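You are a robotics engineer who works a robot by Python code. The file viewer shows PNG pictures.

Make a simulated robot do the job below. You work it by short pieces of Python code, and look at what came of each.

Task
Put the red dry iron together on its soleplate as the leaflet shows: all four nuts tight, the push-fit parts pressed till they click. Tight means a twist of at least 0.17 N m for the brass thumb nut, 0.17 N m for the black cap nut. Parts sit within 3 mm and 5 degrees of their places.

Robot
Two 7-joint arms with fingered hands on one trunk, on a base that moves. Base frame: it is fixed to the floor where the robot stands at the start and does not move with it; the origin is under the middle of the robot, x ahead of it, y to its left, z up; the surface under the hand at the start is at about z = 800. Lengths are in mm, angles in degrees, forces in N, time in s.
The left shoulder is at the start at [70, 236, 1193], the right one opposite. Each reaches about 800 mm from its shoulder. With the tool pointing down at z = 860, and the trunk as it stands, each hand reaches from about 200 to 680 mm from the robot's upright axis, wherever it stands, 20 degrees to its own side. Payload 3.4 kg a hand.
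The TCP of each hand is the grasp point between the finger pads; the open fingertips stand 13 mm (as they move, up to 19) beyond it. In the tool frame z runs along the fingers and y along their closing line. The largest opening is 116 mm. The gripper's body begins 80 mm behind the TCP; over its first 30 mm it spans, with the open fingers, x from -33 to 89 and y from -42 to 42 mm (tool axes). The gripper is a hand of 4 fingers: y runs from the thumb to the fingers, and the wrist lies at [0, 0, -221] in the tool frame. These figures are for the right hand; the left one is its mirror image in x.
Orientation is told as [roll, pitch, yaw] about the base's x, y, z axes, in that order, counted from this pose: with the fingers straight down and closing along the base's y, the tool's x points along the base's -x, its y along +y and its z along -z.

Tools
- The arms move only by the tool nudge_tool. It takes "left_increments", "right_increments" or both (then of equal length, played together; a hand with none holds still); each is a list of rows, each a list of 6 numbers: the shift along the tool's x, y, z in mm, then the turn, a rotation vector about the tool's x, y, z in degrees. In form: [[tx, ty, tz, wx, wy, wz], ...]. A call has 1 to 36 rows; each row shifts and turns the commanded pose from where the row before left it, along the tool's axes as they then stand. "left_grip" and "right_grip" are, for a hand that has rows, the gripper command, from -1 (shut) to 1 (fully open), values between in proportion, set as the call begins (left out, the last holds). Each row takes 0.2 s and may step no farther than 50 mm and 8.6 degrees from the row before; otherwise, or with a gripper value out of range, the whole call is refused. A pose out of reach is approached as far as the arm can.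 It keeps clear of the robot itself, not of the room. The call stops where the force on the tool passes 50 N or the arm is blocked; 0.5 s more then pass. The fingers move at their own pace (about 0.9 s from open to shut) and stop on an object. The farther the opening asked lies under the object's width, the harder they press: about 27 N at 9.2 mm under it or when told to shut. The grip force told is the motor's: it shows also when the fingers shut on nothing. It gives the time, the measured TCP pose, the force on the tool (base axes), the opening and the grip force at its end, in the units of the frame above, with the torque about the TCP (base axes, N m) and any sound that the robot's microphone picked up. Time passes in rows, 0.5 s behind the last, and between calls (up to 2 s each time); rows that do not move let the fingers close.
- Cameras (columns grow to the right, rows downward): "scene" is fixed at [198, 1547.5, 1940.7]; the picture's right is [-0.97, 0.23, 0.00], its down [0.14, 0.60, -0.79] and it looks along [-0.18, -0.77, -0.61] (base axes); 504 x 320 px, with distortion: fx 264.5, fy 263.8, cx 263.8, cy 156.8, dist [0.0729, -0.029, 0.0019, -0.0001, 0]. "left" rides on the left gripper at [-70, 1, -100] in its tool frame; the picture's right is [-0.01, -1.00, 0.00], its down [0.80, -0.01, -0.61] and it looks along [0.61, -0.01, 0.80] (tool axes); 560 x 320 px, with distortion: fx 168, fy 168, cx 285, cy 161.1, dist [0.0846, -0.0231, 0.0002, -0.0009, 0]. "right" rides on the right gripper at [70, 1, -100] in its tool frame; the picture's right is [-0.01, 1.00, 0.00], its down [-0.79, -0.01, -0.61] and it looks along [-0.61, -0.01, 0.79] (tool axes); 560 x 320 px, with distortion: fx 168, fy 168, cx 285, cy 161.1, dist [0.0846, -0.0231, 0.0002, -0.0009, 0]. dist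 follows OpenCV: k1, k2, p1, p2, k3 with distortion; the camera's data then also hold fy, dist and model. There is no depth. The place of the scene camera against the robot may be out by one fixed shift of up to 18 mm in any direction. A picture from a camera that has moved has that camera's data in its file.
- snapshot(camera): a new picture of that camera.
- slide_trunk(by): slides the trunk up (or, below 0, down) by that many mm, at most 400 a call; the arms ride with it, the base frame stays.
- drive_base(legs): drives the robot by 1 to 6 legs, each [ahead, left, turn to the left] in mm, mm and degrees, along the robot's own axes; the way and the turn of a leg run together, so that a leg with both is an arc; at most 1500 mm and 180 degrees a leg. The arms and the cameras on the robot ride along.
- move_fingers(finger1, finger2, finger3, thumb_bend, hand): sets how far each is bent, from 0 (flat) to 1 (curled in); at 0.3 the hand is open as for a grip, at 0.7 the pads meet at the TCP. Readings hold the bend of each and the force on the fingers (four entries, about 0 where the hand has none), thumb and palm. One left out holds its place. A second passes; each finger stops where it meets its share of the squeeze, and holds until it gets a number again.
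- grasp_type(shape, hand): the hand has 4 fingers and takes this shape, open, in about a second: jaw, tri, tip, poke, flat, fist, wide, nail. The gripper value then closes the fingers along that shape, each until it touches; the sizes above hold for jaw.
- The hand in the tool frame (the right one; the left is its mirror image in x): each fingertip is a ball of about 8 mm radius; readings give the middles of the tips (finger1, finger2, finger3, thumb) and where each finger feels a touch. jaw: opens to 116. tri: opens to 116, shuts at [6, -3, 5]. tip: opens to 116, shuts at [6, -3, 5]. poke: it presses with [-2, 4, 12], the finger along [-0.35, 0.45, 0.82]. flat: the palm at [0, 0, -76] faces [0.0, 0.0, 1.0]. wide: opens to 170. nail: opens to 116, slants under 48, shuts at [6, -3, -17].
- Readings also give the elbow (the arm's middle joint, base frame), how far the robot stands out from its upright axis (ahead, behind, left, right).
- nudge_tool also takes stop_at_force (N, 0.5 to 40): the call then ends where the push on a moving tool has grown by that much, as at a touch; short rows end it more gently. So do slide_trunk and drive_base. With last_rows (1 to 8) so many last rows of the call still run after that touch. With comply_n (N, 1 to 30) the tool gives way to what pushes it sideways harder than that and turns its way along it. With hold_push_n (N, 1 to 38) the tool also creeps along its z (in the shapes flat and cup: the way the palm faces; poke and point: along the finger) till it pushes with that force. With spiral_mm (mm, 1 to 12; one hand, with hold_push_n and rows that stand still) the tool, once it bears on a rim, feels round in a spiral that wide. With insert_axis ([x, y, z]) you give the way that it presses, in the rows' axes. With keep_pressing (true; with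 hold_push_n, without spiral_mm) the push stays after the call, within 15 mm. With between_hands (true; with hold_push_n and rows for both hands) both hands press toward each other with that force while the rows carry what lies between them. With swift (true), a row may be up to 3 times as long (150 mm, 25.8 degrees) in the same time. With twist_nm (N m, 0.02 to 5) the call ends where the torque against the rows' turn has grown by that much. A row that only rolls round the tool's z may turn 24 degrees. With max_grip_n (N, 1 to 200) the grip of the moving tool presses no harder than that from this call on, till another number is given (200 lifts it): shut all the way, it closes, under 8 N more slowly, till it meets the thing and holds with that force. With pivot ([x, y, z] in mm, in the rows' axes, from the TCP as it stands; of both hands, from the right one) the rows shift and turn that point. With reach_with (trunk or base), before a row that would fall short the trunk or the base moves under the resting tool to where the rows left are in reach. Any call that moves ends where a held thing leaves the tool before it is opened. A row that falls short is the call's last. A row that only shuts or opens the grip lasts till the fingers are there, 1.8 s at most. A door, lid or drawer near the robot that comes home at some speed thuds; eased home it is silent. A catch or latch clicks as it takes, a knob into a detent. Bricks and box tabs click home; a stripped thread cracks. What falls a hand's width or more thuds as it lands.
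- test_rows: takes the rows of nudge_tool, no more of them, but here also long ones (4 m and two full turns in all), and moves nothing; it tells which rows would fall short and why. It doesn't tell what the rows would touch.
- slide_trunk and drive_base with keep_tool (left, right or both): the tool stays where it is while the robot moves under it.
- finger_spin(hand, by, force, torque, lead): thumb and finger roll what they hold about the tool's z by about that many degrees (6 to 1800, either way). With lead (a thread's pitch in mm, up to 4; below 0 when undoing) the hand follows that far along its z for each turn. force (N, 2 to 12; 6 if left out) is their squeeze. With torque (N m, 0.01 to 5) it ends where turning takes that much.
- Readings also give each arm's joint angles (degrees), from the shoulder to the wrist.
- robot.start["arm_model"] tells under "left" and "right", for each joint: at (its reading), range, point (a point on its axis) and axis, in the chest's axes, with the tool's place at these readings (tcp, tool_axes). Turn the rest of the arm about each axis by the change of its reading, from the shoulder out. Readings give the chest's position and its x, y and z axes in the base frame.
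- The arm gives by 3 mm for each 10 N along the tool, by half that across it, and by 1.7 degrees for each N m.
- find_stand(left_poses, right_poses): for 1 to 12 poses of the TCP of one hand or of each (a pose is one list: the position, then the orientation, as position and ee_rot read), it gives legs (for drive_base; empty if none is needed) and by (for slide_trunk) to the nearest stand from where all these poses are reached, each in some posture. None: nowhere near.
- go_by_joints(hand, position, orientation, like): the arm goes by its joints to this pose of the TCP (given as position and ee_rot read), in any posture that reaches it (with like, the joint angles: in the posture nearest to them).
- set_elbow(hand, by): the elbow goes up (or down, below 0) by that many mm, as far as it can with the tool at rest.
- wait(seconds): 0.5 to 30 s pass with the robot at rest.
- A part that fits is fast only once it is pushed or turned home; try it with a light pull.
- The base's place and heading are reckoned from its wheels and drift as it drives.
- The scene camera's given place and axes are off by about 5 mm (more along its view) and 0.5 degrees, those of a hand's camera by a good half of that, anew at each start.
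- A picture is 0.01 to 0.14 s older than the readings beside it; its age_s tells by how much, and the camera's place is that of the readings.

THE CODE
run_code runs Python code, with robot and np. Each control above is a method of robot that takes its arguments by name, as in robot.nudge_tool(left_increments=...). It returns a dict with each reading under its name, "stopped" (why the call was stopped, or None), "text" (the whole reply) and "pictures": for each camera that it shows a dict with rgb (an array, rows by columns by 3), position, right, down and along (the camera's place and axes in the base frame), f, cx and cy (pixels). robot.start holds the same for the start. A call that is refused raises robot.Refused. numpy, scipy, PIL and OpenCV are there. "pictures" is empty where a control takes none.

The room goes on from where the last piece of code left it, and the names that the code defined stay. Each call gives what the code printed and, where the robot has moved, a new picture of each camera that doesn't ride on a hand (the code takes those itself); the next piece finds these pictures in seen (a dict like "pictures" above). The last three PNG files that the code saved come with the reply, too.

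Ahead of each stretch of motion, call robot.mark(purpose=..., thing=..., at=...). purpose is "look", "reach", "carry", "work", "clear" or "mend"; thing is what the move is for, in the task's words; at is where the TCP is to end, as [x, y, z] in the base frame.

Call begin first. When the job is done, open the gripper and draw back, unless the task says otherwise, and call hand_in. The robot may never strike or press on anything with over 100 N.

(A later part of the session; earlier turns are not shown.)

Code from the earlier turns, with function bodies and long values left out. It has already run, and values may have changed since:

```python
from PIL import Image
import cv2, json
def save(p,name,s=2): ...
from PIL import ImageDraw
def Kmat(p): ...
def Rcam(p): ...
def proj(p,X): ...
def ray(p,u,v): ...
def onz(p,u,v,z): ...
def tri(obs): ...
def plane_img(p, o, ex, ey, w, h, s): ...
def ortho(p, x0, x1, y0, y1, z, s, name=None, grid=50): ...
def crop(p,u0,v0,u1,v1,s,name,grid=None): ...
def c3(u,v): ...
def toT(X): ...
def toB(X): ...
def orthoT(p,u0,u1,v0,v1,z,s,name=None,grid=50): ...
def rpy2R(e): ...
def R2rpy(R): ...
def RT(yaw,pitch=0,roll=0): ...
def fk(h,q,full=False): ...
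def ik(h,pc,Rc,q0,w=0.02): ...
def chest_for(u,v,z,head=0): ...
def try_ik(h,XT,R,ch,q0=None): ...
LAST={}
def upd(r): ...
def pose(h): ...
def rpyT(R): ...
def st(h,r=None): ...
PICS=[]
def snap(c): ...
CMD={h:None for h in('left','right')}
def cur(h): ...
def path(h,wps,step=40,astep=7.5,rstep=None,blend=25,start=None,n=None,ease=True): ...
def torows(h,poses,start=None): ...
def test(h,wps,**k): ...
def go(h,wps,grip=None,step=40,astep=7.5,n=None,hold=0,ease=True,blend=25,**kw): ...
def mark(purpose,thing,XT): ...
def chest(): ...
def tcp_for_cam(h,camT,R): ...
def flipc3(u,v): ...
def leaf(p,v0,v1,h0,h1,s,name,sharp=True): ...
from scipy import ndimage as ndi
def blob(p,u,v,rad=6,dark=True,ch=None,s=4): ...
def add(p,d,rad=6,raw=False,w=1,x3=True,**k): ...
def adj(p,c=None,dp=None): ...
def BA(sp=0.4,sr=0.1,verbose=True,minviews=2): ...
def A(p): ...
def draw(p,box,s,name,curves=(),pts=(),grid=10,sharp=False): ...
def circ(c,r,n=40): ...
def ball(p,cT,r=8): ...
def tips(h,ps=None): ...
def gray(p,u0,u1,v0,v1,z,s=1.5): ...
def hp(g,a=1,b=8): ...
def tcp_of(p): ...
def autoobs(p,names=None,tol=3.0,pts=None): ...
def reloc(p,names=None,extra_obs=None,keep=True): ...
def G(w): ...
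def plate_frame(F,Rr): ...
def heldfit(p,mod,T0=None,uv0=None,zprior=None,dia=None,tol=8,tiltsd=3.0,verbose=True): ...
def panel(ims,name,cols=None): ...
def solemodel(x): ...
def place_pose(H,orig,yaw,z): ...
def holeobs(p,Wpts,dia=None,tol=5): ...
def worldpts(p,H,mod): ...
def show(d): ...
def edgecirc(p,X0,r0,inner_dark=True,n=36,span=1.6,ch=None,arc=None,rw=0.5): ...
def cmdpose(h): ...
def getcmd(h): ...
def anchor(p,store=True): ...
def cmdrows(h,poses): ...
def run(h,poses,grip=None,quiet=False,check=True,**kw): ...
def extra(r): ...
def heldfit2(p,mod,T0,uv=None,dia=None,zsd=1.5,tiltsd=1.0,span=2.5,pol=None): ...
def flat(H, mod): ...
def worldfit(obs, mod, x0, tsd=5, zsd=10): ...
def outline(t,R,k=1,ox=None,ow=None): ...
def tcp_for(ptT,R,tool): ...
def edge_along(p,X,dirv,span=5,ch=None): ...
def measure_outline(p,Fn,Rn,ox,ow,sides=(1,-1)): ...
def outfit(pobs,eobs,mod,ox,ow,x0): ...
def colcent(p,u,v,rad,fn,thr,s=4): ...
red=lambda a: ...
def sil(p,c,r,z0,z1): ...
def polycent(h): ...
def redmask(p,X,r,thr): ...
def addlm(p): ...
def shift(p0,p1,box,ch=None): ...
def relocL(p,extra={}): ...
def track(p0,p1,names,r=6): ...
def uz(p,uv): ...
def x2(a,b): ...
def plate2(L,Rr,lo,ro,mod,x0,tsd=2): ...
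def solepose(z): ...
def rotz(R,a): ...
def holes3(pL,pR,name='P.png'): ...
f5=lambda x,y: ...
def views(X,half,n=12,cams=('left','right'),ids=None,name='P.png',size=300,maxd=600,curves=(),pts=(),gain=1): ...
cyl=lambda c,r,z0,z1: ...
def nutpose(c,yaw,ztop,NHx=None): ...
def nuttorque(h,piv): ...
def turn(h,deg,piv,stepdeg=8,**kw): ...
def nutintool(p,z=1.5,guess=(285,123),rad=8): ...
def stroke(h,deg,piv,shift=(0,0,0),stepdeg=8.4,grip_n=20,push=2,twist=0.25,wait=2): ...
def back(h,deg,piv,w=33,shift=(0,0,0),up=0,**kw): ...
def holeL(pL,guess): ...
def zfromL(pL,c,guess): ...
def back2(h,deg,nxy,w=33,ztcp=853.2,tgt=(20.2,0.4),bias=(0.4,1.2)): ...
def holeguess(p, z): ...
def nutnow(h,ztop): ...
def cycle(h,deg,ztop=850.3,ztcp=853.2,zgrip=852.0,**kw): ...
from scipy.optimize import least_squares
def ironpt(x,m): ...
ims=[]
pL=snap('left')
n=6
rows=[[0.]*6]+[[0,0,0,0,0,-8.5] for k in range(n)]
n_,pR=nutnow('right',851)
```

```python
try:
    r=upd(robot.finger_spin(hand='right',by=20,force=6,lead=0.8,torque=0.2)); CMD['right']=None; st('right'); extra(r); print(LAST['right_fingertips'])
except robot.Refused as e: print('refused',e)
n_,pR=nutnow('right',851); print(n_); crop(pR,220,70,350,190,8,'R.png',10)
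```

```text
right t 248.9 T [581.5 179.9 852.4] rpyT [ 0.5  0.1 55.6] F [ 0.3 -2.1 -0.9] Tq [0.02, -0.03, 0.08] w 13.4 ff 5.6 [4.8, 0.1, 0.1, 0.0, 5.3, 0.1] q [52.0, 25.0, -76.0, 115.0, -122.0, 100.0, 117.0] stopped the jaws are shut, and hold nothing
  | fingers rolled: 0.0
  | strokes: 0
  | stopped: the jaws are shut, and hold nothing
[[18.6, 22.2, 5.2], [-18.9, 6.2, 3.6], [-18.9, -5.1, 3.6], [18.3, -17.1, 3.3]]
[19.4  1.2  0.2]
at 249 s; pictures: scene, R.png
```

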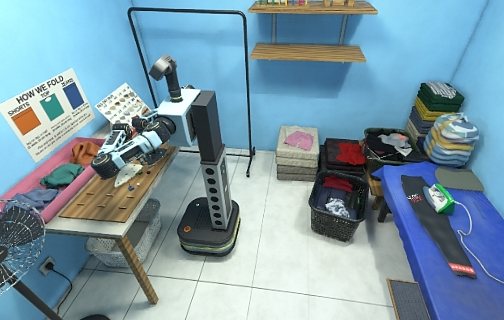

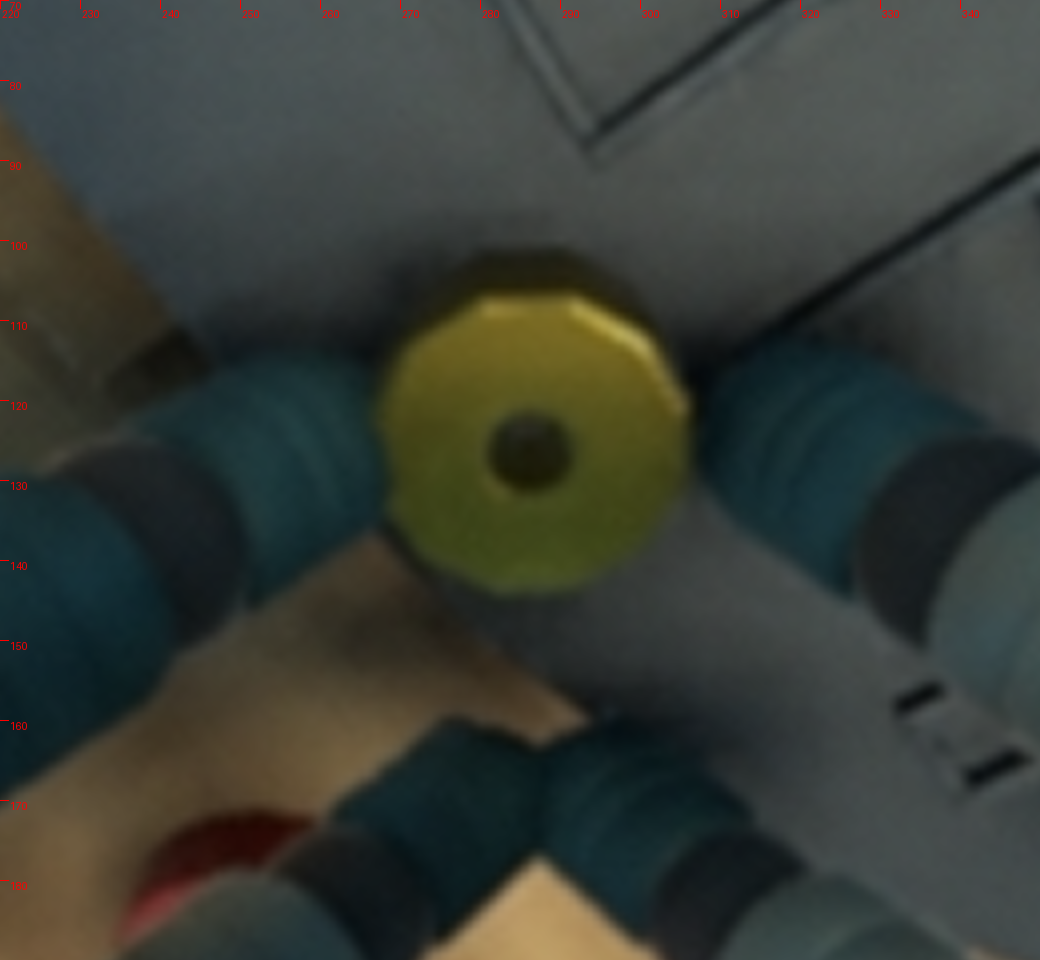

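```python
PIV=[19.9,0.1,0]
def back3(h,deg,piv=PIV,w=33,dz=0,sh=(0,0)):
    n=int(np.ceil(abs(deg)/8.55)); rows=[[0.]*6]+[[0,0,0,0,0,-deg/n] for k in range(n)]
    rows[1][2]=float(-dz); rows[-1][0]=float(sh[0]); rows[-1][1]=float(sh[1])
    r=upd(robot.nudge_tool(**{h+'_increments':rows,h+'_grip':G(w)},pivot=piv)); CMD[h]=None
    print('back',toT(pose(h)[0]),rpyT(pose(h)[1])[2],'F',toT(LAST[h+'_force']),LAST[h+'_finger forces'],r['stopped']); extra(r); return r
def stroke3(h,deg,piv=PIV,shift=(0,0,0),grip_n=20,twist=0.25,wait=1,stepdeg=8.55,**kw):
    n=int(np.ceil(abs(deg)/stepdeg)); rows=[[0.]*6 for k in range(wait+1)]+[[0,0,0,0,0,deg/n] for k in range(n)]
    rows[0][:3]=[float(x) for x in shift]; y0=rpyT(pose(h)[1])[2]
    r=upd(robot.nudge_tool(**{h+'_increments':rows,h+'_grip':-1},pivot=piv,max_grip_n=grip_n,twist_nm=twist,**kw)); CMD[h]=None
    print('STROKE t',LAST['clock'],toT(pose(h)[0]),'turned',round((y0-rpyT(pose(h)[1])[2]+90)%360-90,1),'F',toT(LAST[h+'_force']),'nut torque',nuttorque(h,[18.8,0,0]),LAST[h+'_finger forces'],'q7',LAST[h+'_joint angles'][6],r['stopped']); extra(r); return r
r=stroke3('right',57,shift=(0,0.3,-0.8),wait=2)
print(nutnow('right',852)[0])
if not r['stopped']:
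    back3('right',115,dz=853.3-pose('right')[0][2])
    n_,pR=nutnow('right',852); print(n_)
```

```text
STROKE t 254.4 [582.5 163.4 851.5] turned 56.6 F [-16.8  -1.9   0.3] nut torque -0.031 [16.7, 0.1, 0.0, 0.0, 19.4, 0.1] q7 166.9 None
[13.1  0.8 -0.1]
back [561.6 182.1 854.5] 113.80000000000001 F [-0.5 -0.7 -0.2] [0.1, 0.1, 0.1, 0.1, 0.0, 0.1] None
[19.6  0.8  1.9]
at 260 s; pictures: scene
```

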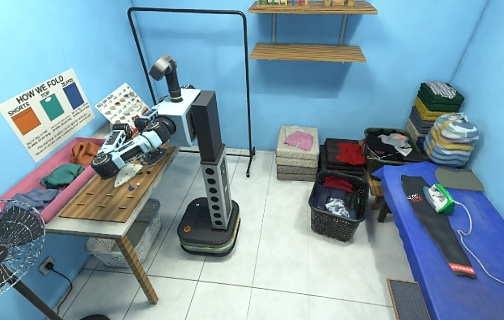

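```python
PIV=[20.8,-0.4,0]
def runcycles(h,ncyc,deg,n_,ztop,zback=853.5,zgrip=852.6,tgt=(20.0,0.4),grip_n=12,twist=0.13):
    for k in range(ncyc):
        sh=np.clip(np.array(n_[:2])-tgt,-2.5,2.5)*0.6
        r=stroke3(h,deg,PIV,shift=(sh[0],sh[1],pose(h)[0][2]-zgrip),grip_n=grip_n,twist=twist)
        n_,p=nutnow(h,ztop); print('   end',n_)
        if r['stopped'] or k==ncyc-1: return r,p
        back3(h,deg,PIV,dz=zback-pose(h)[0][2])
        n_,p=nutnow(h,ztop); print('   start',n_)
        assert abs(n_[0]-20)<3.5 and abs(n_[1])<3.5
r,pR=runcycles('right',3,115,n_,851.7)
crop(pR,220,70,350,190,8,'R.png',10)
```

```text
STROKE t 263.8 [591.4 163.4 851.4] turned 115.3 F [-0.4 -0.   1. ] nut torque 0.039 [4.0, 0.0, 0.0, 0.0, 4.6, 0.1] q7 166.7 None
   end [20.6  1.4  1.1]
back [561.4 181.  855. ] 113.40000000000002 F [-1.2  0.2 -0.2] [0.1, 0.0, 0.0, 0.1, 0.0, 0.0] None
   start [20.3 -0.4  4. ]
STROKE t 272.2 [592.2 163.1 851.9] turned 114.9 F [ 4.1 -1.3  0.9] nut torque 0.027 [9.1, 0.0, 0.0, 0.0, 10.9, 0.1] q7 166.8 None
   end [22.4  1.  -0.3]
back [562.3 178.6 852.5] 113.60000000000001 F [ 0.3  0.1 -1.5] [0.1, 0.0, 0.1, 0.0, 0.0, 0.1] None
   start [18.6  0.5  2.2]
STROKE t 281.8 [589.9 164.7 853.2] turned 115.2 F [-2.5  0.2  0.6] nut torque 0.013 [10.2, 0.1, 0.0, 0.0, 9.8, 0.0] q7 166.7 None
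   end [20.9 -0.   1.6]
at 282 s; pictures: scene, R.png
```

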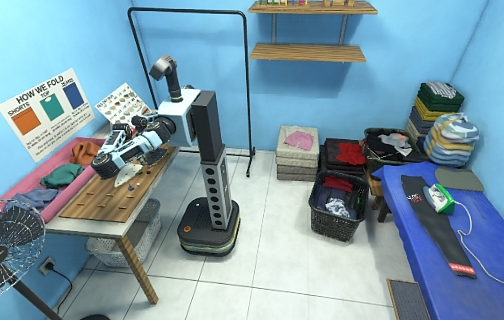

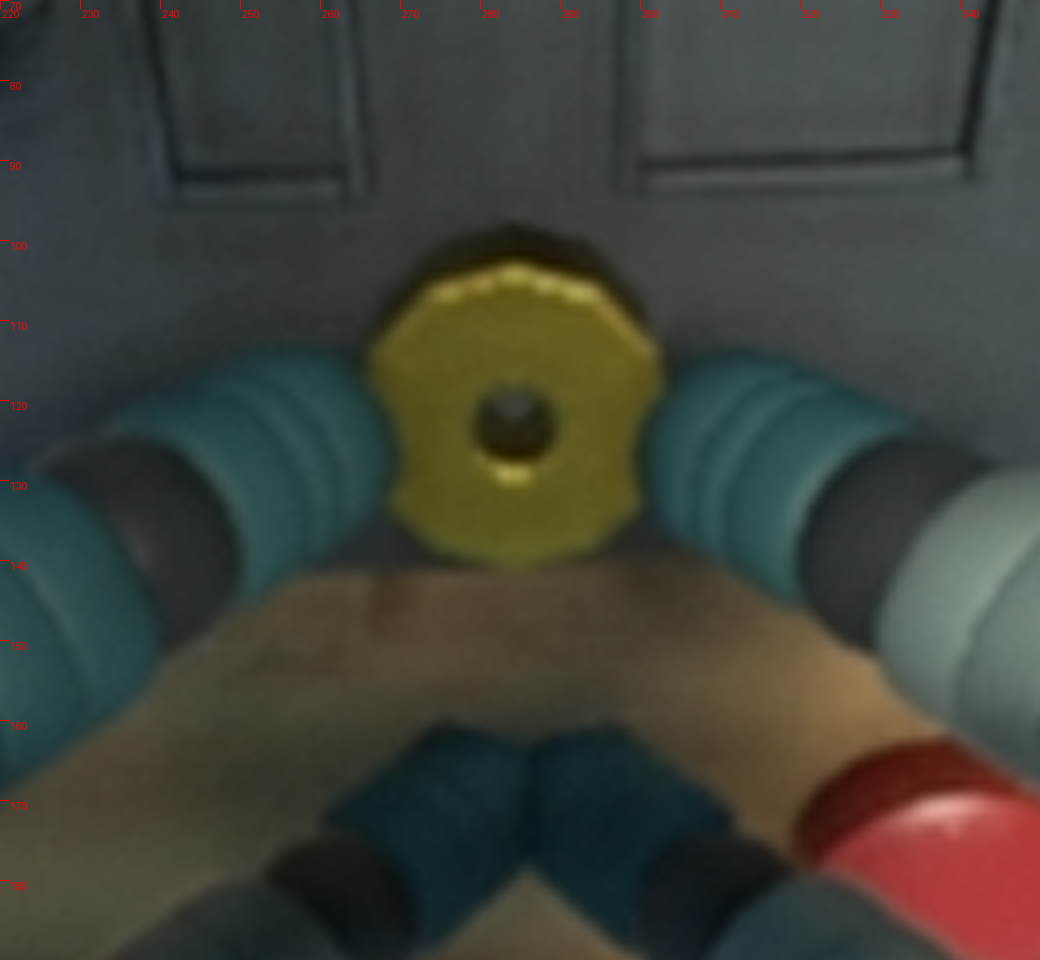

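```python
def sliver(p):
    g=holeguess(p,0); u,v=blob(p,*g,8); s=np.arange(-6,4,0.5)
    prof=ndi.map_coordinates(p['rgb'][...,2].astype(float),[v+s,u+0*s],order=3); print('sliver',p['id'],round(v,1),np.round(prof).astype(int).tolist())
sliver(pR)
back3('right',115,PIV,dz=853.0-pose('right')[0][2]); n_,p=nutnow('right',851); print(n_)
r,pR=runcycles('right',3,115,n_,851,zback=853,zgrip=851.8)
sliver(pR); crop(pR,220,70,350,190,8,'R.png',10)
```

```text
sliver 149 124.0 [40, 40, 42, 45, 48, 51, 52, 49, 42, 33, 24, 18, 15, 13, 12, 9, 4, -1, -1, 10]
back [561.2 183.3 853.5] 113.60000000000001 F [ 0.3 -0.8 -0.1] [0.0, 0.1, 0.0, 0.0, 0.0, 0.0] None
[21.1  0.2  2.9]
STROKE t 287.6 [567.6 180.8 851.5] turned 13.9 F [ 0.5 -6.4  1.6] nut torque 0.072 [9.0, 14.9, 0.0, 0.0, 0.0, 0.0] q7 77.6 stopped in row 6 (right hand): the torque grew by the amount asked; the commanded pose is now the measured one
   end [16.6 -0.3 -0.1]
sliver 151 131.4 [22, 20, 16, 12, 8, 7, 7, 8, 9, 10, 10, 9, 8, 7, 7, 8, 8, 6, 4, 3]
at 288 s; pictures: scene, R.png
```

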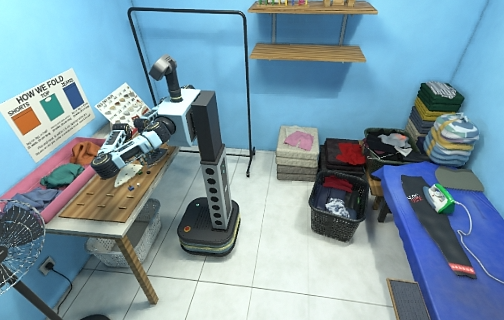

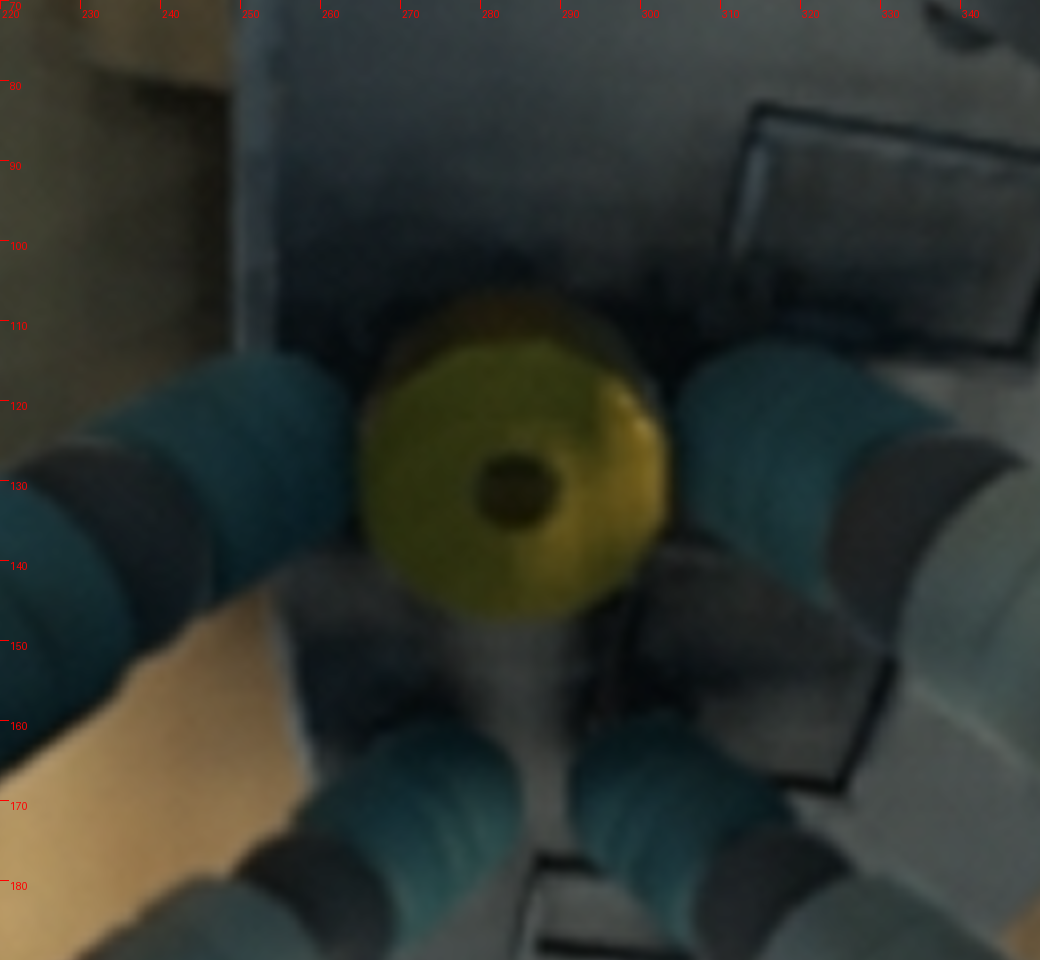

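```python
mark('mend','brass thumb nut',[567,182,853.5])
r=upd(robot.nudge_tool(right_increments=[[0,0,-2.3,0,0,0],[-1.2,0,0,0,0,0]],right_grip=G(33))); CMD['right']=None; st('right')
n_,p=nutnow('right',850.6); print(n_)
assert abs(n_[0]-20)<3.5 and abs(n_[1])<3.5
mark('work','brass thumb nut',[590,164,853])
r,pR=runcycles('right',1,101,n_,850.6,zback=853.5,zgrip=853.2)
sliver(pR); crop(pR,220,70,350,190,8,'R.png',10)
```

```text
right t 288.7 T [565.8 183.2 854.6] rpyT [  0.7   0.2 100.2] F [-0.8 -0.3  0.1] Tq [-0.02, -0.02, 0.02] w 34.8 ff 0.0 [0.1, 0.0, 0.0, 0.1, 0.0, 0.0] q [58.0, 26.0, -82.0, 117.0, -119.0, 97.0, 77.0] stopped None
[19.3 -0.2  3.9]
STROKE t 292.0 [589.8 163.1 852.3] turned 101.0 F [-3.   1.8  0. ] nut torque -0.008 [12.4, 0.0, 0.0, 0.0, 10.4, 0.0] q7 166.1 None
   end [19.5  1.4  1.4]
sliver 153 126.2 [42, 45, 50, 55, 59, 61, 60, 55, 46, 35, 25, 18, 15, 14, 12, 10, 6, 0, 1, 11]
at 292 s; pictures: scene, R.png
```

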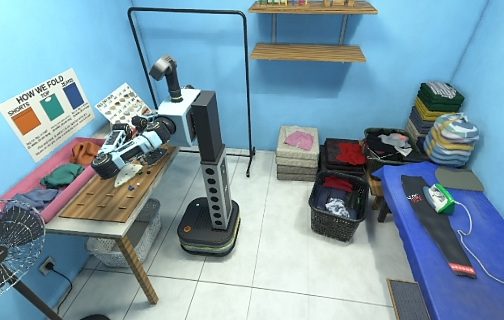

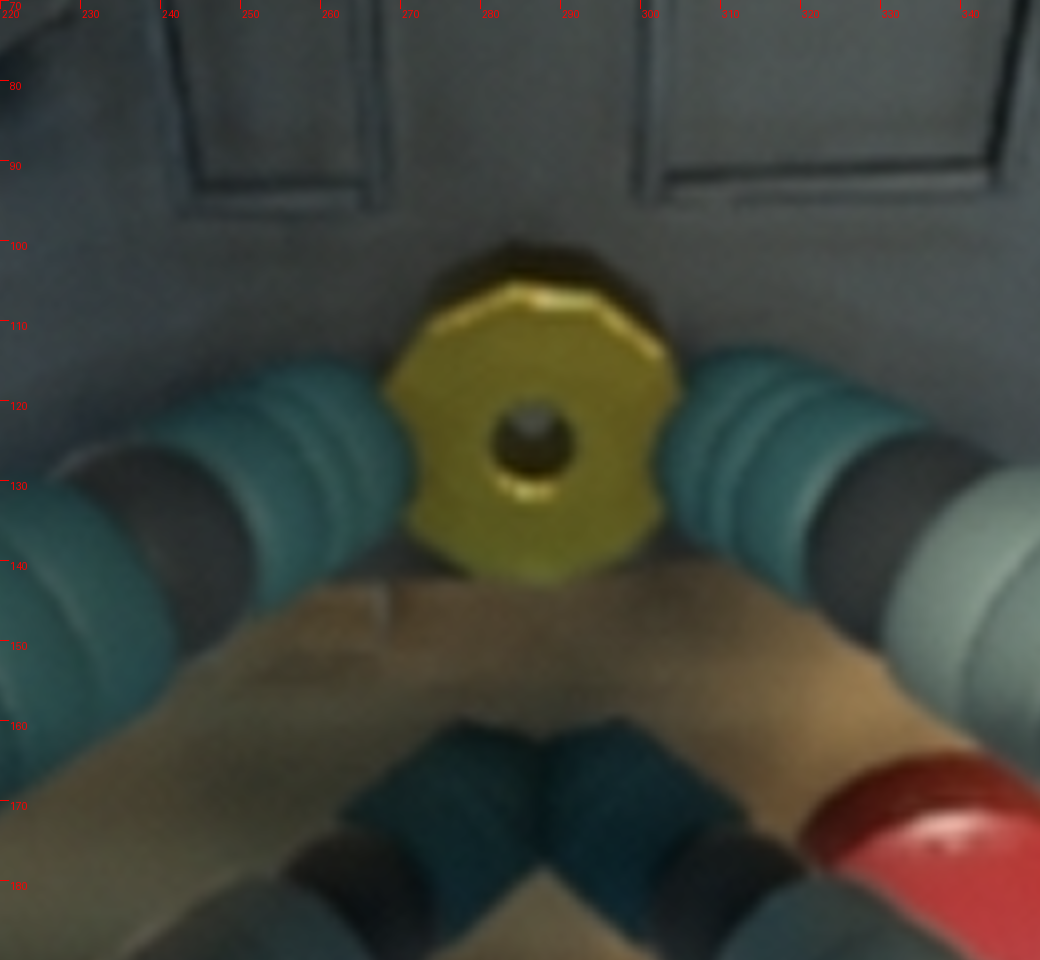

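```python
def phase12(p,ztop,uv=None,arcs=None):
    q=A(p); uv=uv or blob(p,*holeguess(p,0),8); c=toT(onz(q,*uv,ztop)); yaw=rpyT(tcp_of(p)[1])[2]
    a=p['rgb'].astype(float); g=ndi.spline_filter((a[...,0]+a[...,1])/2-a[...,2],3)
    ths=[];rs_=[]
    for d in np.r_[np.arange(-50,51,2),np.arange(130,231,2)]:   # around tool +x / -x
        th=np.radians(yaw+180+d); rs=np.linspace(10.3,14,38); X=c+np.c_[rs*np.cos(th),rs*np.sin(th),0*rs]; w=proj(q,toB(X))
        pr=ndi.map_coordinates(g,[w[:,1],w[:,0]],order=3,prefilter=False); gr=-np.gradient(pr); k=np.argmax(gr); ww=np.clip(gr-0.6*gr[k],0,None)
        ths.append(th); rs_.append((rs*ww).sum()/ww.sum())
    ths=np.array(ths); rs_=np.array(rs_); n=len(ths)//2; out=[]
    for sl in (slice(0,n),slice(n,None)):
        t=ths[sl]; M=np.c_[np.ones(len(t)),t-t.mean(),(t-t.mean())**2,np.cos(12*t),np.sin(12*t)]; x=np.linalg.lstsq(M,rs_[sl],rcond=None)[0]; out.append(x[3]+1j*x[4])
    z=sum(out)/2
    return round(yaw,1),round(np.degrees(np.angle(z))/12%30,1),round((np.degrees(np.angle(z))/12-yaw)%30,1),round(abs(z),2)
for p in PICS[110:]:
    if p['cam']=='right' and p['id']!=136:
        try: print(p['id'],phase12(p,851.5))
        except Exception as e: print(p['id'],e)
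```

```text
110 (np.float64(100.0), np.float64(9.5), np.float64(29.4), np.float64(0.11))
112 (np.float64(-5.3), np.float64(25.9), np.float64(1.1), np.float64(0.12))
114 (np.float64(-5.3), np.float64(25.2), np.float64(0.5), np.float64(0.12))
115 (np.float64(111.8), np.float64(26.0), np.float64(4.2), np.float64(0.14))
117 (np.float64(4.0), np.float64(23.2), np.float64(19.2), np.float64(0.12))
118 (np.float64(111.9), np.float64(22.4), np.float64(0.6), np.float64(0.1))
119 (np.float64(4.0), np.float64(1.5), np.float64(27.6), np.float64(0.12))
120 (np.float64(108.2), np.float64(0.2), np.float64(12.0), np.float64(0.15))
122 (np.float64(108.0), np.float64(13.6), np.float64(25.6), np.float64(0.13))
124 (np.float64(4.2), np.float64(18.4), np.float64(14.1), np.float64(0.14))
125 (np.float64(4.3), np.float64(18.6), np.float64(14.3), np.float64(0.14))
126 (np.float64(4.3), np.float64(18.0), np.float64(13.7), np.float64(0.14))
127 (np.float64(108.4), np.float64(18.1), np.float64(29.7), np.float64(0.19))
129 (np.float64(108.3), np.float64(18.4), np.float64(0.1), np.float64(0.11))
131 (np.float64(108.1), np.float64(2.2), np.float64(14.1), np.float64(0.1))
133 (np.float64(4.1), np.float64(20.1), np.float64(16.0), np.float64(0.13))
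134 (np.float64(4.1), np.float64(20.4), np.float64(16.3), np.float64(0.12))
135 (np.float64(4.1), np.float64(20.6), np.float64(16.5), np.float64(0.15))
137 (np.float64(108.3), np.float64(21.2), np.float64(2.9), np.float64(0.14))
139 (np.float64(4.1), np.float64(14.2), np.float64(10.0), np.float64(0.14))
141 (np.float64(55.2), np.float64(10.5), np.float64(15.3), np.float64(0.16))
142 (np.float64(55.6), np.float64(11.1), np.float64(15.5), np.float64(0.14))
143 (np.float64(-1.0), np.float64(21.9), np.float64(22.9), np.float64(0.21))
144 (np.float64(113.7), np.float64(23.1), np.float64(29.4), np.float64(0.12))
145 (np.float64(-1.3), np.float64(15.7), np.float64(17.0), np.float64(0.14))
146 (np.float64(113.4), np.float64(16.2), np.float64(22.7), np.float64(0.1))
147 (np.float64(-1.6), np.float64(19.3), np.float64(20.8), np.float64(0.13))
148 (np.float64(113.6), np.float64(16.6), np.float64(23.0), np.float64(0.16))
149 (np.float64(-1.7), np.float64(27.9), np.float64(29.6), np.float64(0.12))
150 (np.float64(113.6), np.float64(27.6), np.float64(4.0), np.float64(0.12))
151 (np.float64(99.9), np.float64(28.0), np.float64(18.1), np.float64(0.14))
152 (np.float64(100.3), np.float64(29.4), np.float64(19.1), np.float64(0.09))
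153 (np.float64(-0.6), np.float64(8.3), np.float64(9.0), np.float64(0.14))
at 292 s; pictures: none, as the robot has not moved
```

```python
back3('right',113,PIV,dz=853.8-pose('right')[0][2]); n_,p=nutnow('right',850.6); print(n_)
pL=snap('left')
def ironshift(p,ref):
    a=ref['rgb'].astype(np.float32).mean(2); b=p['rgb'].astype(np.float32).mean(2)
    m=np.zeros(a.shape,np.uint8); m[146:164,260:281]=1; m[172:196,247:284]=1
    W=np.eye(2,3,dtype=np.float32)
    hp=lambda x: x-cv2.GaussianBlur(x,(0,0),3)
    out=[]
    for (y0,y1,x0,x1) in [(145,163,260,281),(188,201,259,267),(226,234,249,268)]:
        A_=hp(a)[y0:y1,x0:x1]; best=None
        B_=ndi.spline_filter(hp(b),3); yy,xx=np.mgrid[y0:y1,x0:x1]
        f=lambda d: (lambda z:(z-z.mean())/z.std()-(A_-A_.mean())/A_.std())(ndi.map_coordinates(B_,[yy+d[1],xx+d[0]],order=3,prefilter=False)).ravel()
        s=min([least_squares(f,[0,y]) for y in (0,-1,-2)],key=lambda s:s.cost); out.append(s.x[1])
    return out
for q in [x for x in PICS[110:] if x['cam']=='left']:
    a=q['rgb'].astype(float)
    uv=blob(q,287.5,223,2.6); sh=ironshift(q,PICS[116]); print(q['id'],np.round(uv,2),np.round(sh,2),'rel',round(uv[1]-0.6*sh[0],2),round(uv[1]-0.8*sh[1],2),round(uv[1]-1.1*sh[2],2))
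panel([crop(PICS[116],245,185,305,245,12,None,5),crop(pL,245,185,305,245,12,None,5)],'L.png')
```

```text
back [562.  181.3 855.4] 112.30000000000001 F [-0.1 -0.7 -0.3] [0.0, 0.1, 0.1, 0.0, 0.0, 0.0] None
[19.8 -0.2  4.4]
111 [287.3 223.6] [-0.3 -0.3  1.2] rel 223.79 223.84 222.32
113 [290.1 225.2] [-0.2 -0.4 -4.5] rel 225.3 225.46 230.1
116 [287.6 223.7] [-0. -0. -0.] rel 223.67 223.67 223.67
121 [287.6 223.4] [-0.3 -0.4 -0.2] rel 223.61 223.74 223.62
123 [287.4 223.4] [-0.3 -0.4 -0.2] rel 223.65 223.75 223.66
128 [287.3 223.4] [-0.4 -0.9  0.4] rel 223.63 224.14 222.96
130 [287.3 223. ] [-0.6 -0.9  0. ] rel 223.35 223.73 222.97
132 [287. 223.] [-0.3 -0.3 -0.3] rel 223.19 223.25 223.31
138 [288.1 222.2] [-1.9 -2.2 -1.1] rel 223.36 223.99 223.46
140 [287.8 222.8] [-2.  -2.  -4.3] rel 224.04 224.46 227.54
155 [287.7 221.5] [-2.1 -2.   1.5] rel 222.7 223.08 219.81
at 296 s; pictures: scene, L.png
```

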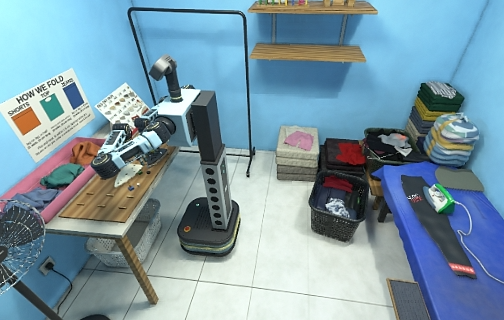

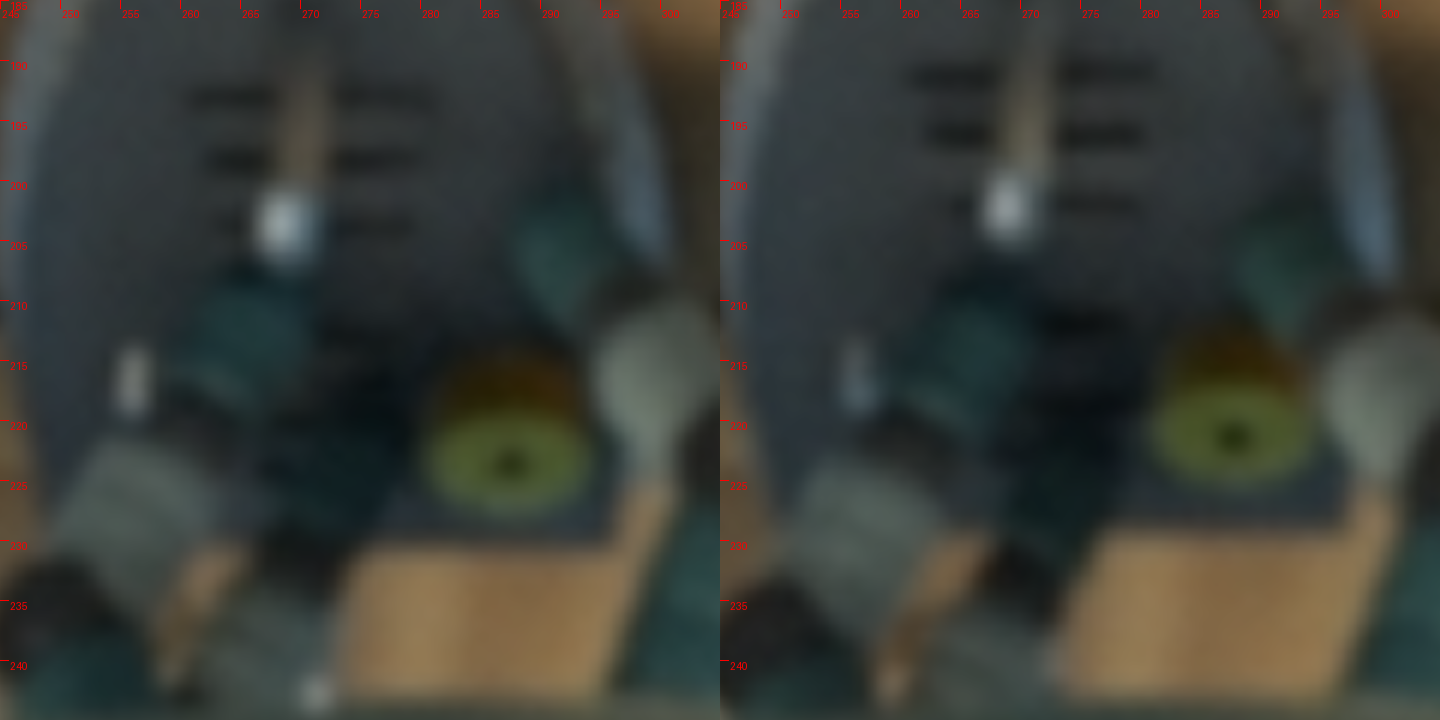

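```python
r,pR=runcycles('right',3,113,n_,850.2,zback=853.6,zgrip=853.0)
sliver(pR); crop(pR,220,70,350,190,8,'R.png',10); print(LAST['right_touch'],LAST['right_fingertips'])
```

```text
STROKE t 298.5 [574.9 181.7 852.3] turned 39.0 F [-1.9 -3.7  0.8] nut torque 0.005 [9.7, 0.0, 0.1, 0.0, 8.7, 0.1] q7 101.2 stopped in row 9 (right hand): the torque grew by the amount asked; the commanded pose is now the measured one
   end [17.4 -0.1 -0.1]
sliver 156 130.3 [26, 30, 34, 36, 38, 38, 35, 28, 21, 14, 10, 9, 9, 8, 8, 7, 5, 2, 3, 7]
[[18.4, 10.8, 2.4], None, None, [19.5, -12.6, 2.5]] [[18.5, 13.3, 3.5], [-18.5, 5.2, 3.0], [-19.3, -4.2, 1.9], [19.0, -16.7, 2.8]]
at 298 s; pictures: scene, R.png
```

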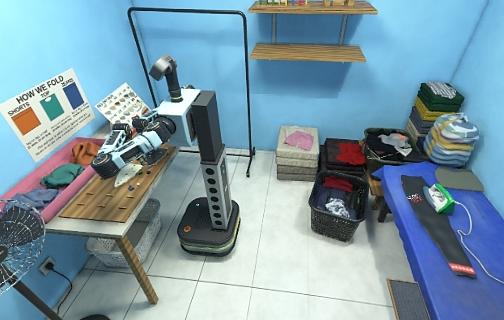

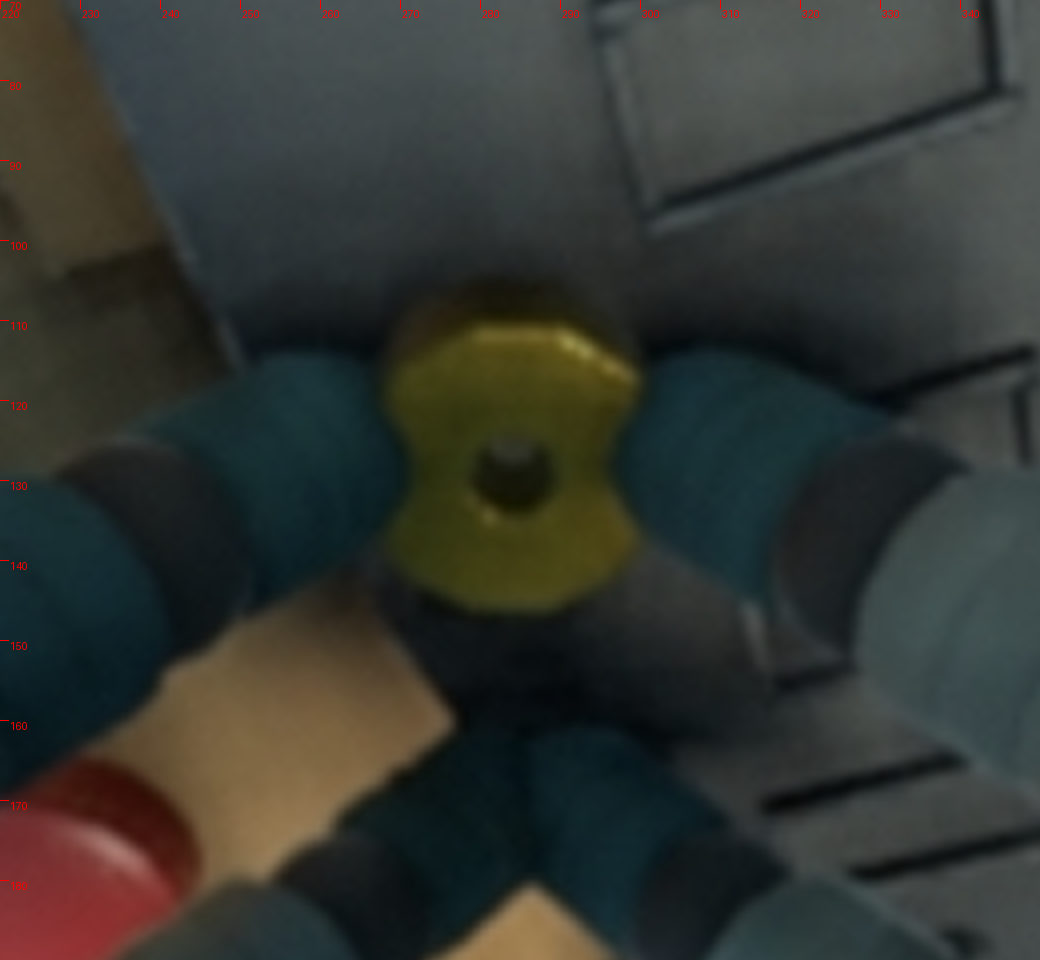

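```python
ph0=phase12(pR,850.2)
r=stroke3('right',70,[19.4,0,0],shift=(-0.8,0,1.2),grip_n=22,twist=0.24,wait=1,stepdeg=4)
n_,pR=nutnow('right',850.2); print(n_,ph0,phase12(pR,850.2),LAST['right_torque'],LAST['right_touch'],LAST['right_fingertips']); crop(pR,220,70,350,190,8,'R.png',10)
```

```text
STROKE t 303.1 [588.4 166.3 848.8] turned 69.6 F [-4.2  1.   1.2] nut torque 0.044 [21.0, 0.0, 0.1, 0.1, 20.2, 0.0] q7 162.3 None
[17.7 -0.3 -0. ] (np.float64(73.2), np.float64(26.9), np.float64(13.7), np.float64(0.14)) (np.float64(3.7), np.float64(17.5), np.float64(13.8), np.float64(0.14)) [0.05, 0.01, 0.02] [[18.0, 10.1, 2.6], None, None, [19.5, -12.7, 3.4]] [[18.5, 13.3, 3.5], [-18.8, 4.1, 2.9], [-19.2, -2.9, 2.5], [20.3, -15.6, 2.7]]
at 303 s; pictures: scene, R.png
```

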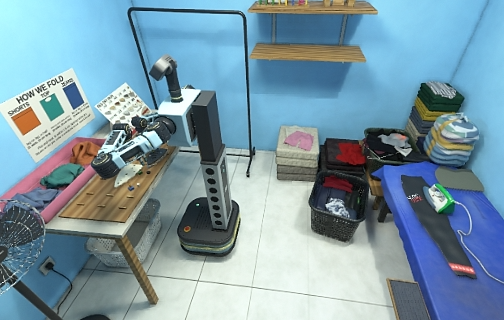

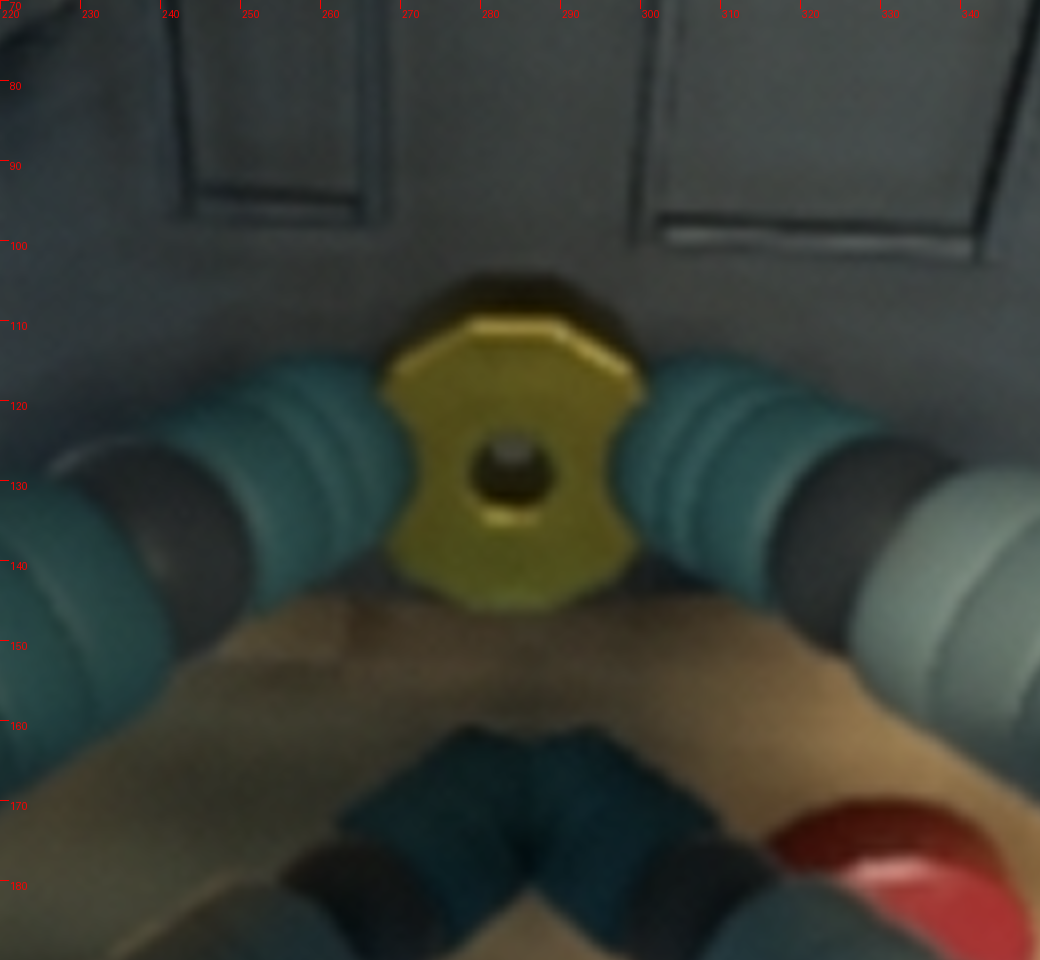

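```python
back3('right',109,[20.0,-0.2,0],dz=853.4-pose('right')[0][2]); n_,p=nutnow('right',849.5); print(n_)
assert abs(n_[0]-20)<3.5 and abs(n_[1])<3.5
r,pR=runcycles('right',2,113,n_,849.5,zback=853.2,zgrip=852.8,grip_n=17,twist=0.2)
sliver(pR); crop(pR,220,70,350,190,8,'R.png',10); print(LAST['right_touch'],LAST['right_fingertips'])
```

```text
back [560.9 183.5 854.1] 112.8 F [ 0.4 -0.6 -0.3] [0.0, 0.0, 0.0, 0.0, 0.0, 0.1] None
[20.8 -0.8  4.8]
STROKE t 311.8 [592.6 163.  853.9] turned 113.4 F [-3.1  2.9  0. ] nut torque 0.014 [15.8, 0.1, 0.0, 0.0, 12.9, 0.0] q7 166.1 None
   end [20.   0.7  3.5]
back [562.2 181.9 853.6] 112.6 F [ 0.7  0.2 -0.5] [0.0, 0.1, 0.0, 0.0, 0.0, 0.1] None
   start [18.9 -0.1  4. ]
STROKE t 317.5 [566.8 179.7 852.3] turned 12.0 F [ 0.2 -9.7  2.2] nut torque 0.19 [0.0, 9.8, 0.1, 0.0, 0.0, 0.1] q7 77.0 stopped in row 6 (right hand): the torque grew by the amount asked; the commanded pose is now the measured one
   end [16.  -0.2  3.1]
sliver 161 130.0 [20, 20, 19, 17, 15, 14, 15, 16, 16, 14, 10, 8, 7, 7, 7, 7, 6, 4, 2, 1]
[None, [-22.1, 11.1, 15.6], None, None] [[18.9, 19.7, 5.0], [-19.6, 9.9, 5.9], [-19.1, -4.6, 5.4], [18.4, -19.9, 4.8]]
at 318 s; pictures: scene, R.png
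```

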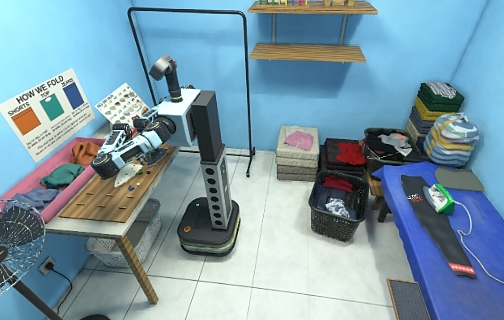

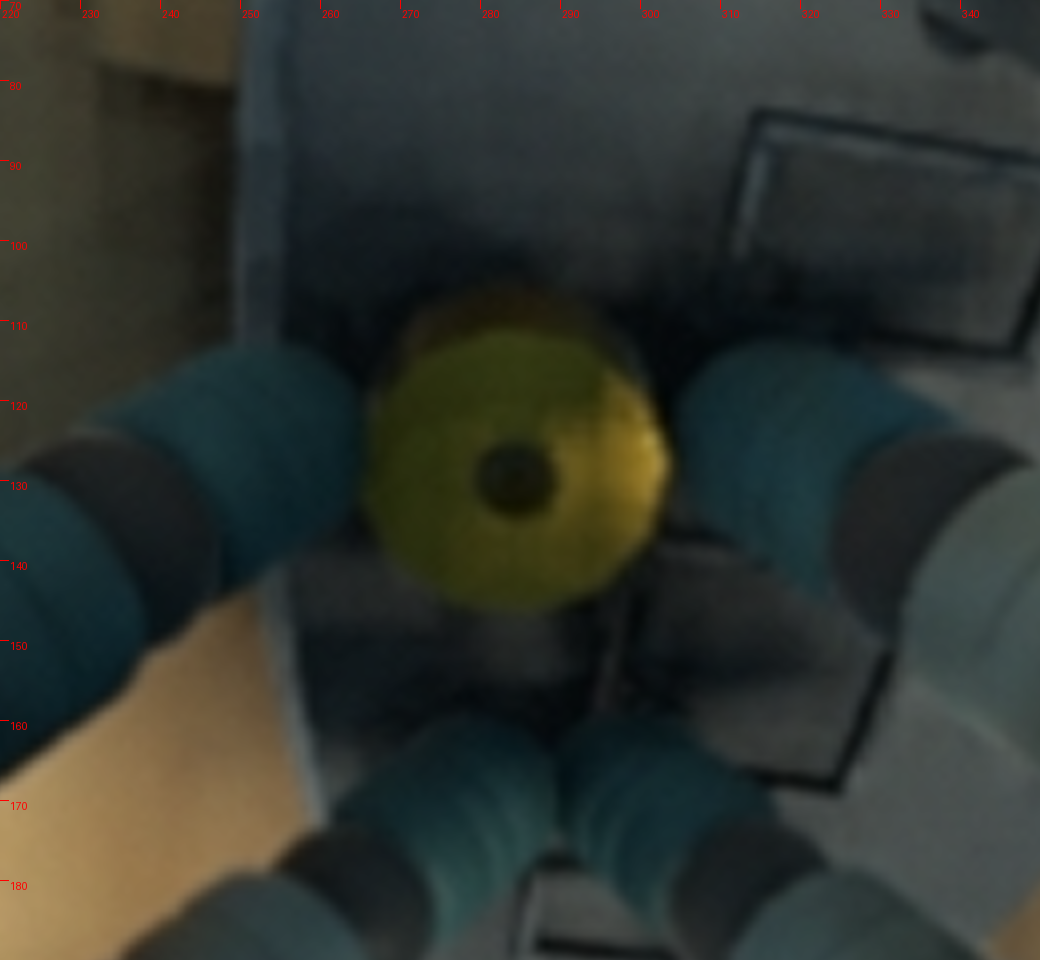

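```python
PC=np.array([19.3,0.0,4.3])
def frame(h):
    t,R=pose(h); dn=R.T@np.array([0,0,-1.]); yh=np.array([0,1.,0])-dn*dn[1]; yh/=np.linalg.norm(yh); xh=np.cross(yh,dn); return xh,yh,dn
def nutoff(h,ztop,p=None,pc=None):
    p=p or snap(h); pc=PC if pc is None else pc; t,R=tcp_of(p); q=A(p); c=t+R@pc
    g0=proj(q,np.array([c[0],c[1],ztop])); a=p['rgb'].astype(float); yel=ndi.gaussian_filter(a@[1,1,-2],1); ring=ndi.gaussian_filter(yel,7)-ndi.gaussian_filter(yel,2.5)
    i0,j0=int(g0[0]),int(g0[1]); sub=ring[j0-11:j0+12,i0-9:i0+10]; j,i=np.unravel_index(np.argmax(sub),sub.shape); uv=blob(p,i0-9+i,j0-11+j,8)
    X=onz(q,*uv,ztop); d=R.T@(X-c); xh,yh,dn=frame(h); p['uvn']=uv
    return np.array([d@xh,d@yh,d@dn]),p
def pinchz(h): t,R=pose(h); return (t+R@PC)[2]
mark('mend','brass thumb nut',[567,182,855])
r=upd(robot.nudge_tool(right_increments=[[0,0,-1.0,0,-3.5,0],[-1.5,0,0,0,-3.5,0]],right_grip=G(33),pivot=PC.tolist())); CMD['right']=None; st('right')
o,pR=nutoff('right',849.3); print(o,pinchz('right'),frame('right')); crop(pR,220,70,350,190,8,'R.png',10)
```

```text
right t 318.7 T [564.6 183.2 857. ] rpyT [  1.2  -6.5 101.4] F [-0.5  0.1 -0.4] Tq [0.02, -0.02, -0.01] w 33.2 ff 0.0 [0.1, 0.1, 0.0, 0.0, 0.1, 0.0] q [56.0, 31.0, -80.0, 120.0, -117.0, 91.0, 73.0] stopped None
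[ 0.1 -0.1  0.1] 850.5437559937957 (array([ 1. ,  0. , -0.1]), array([0., 1., 0.]), array([ 0.1, -0. ,  1. ]))
at 319 s; pictures: scene, R.png
```

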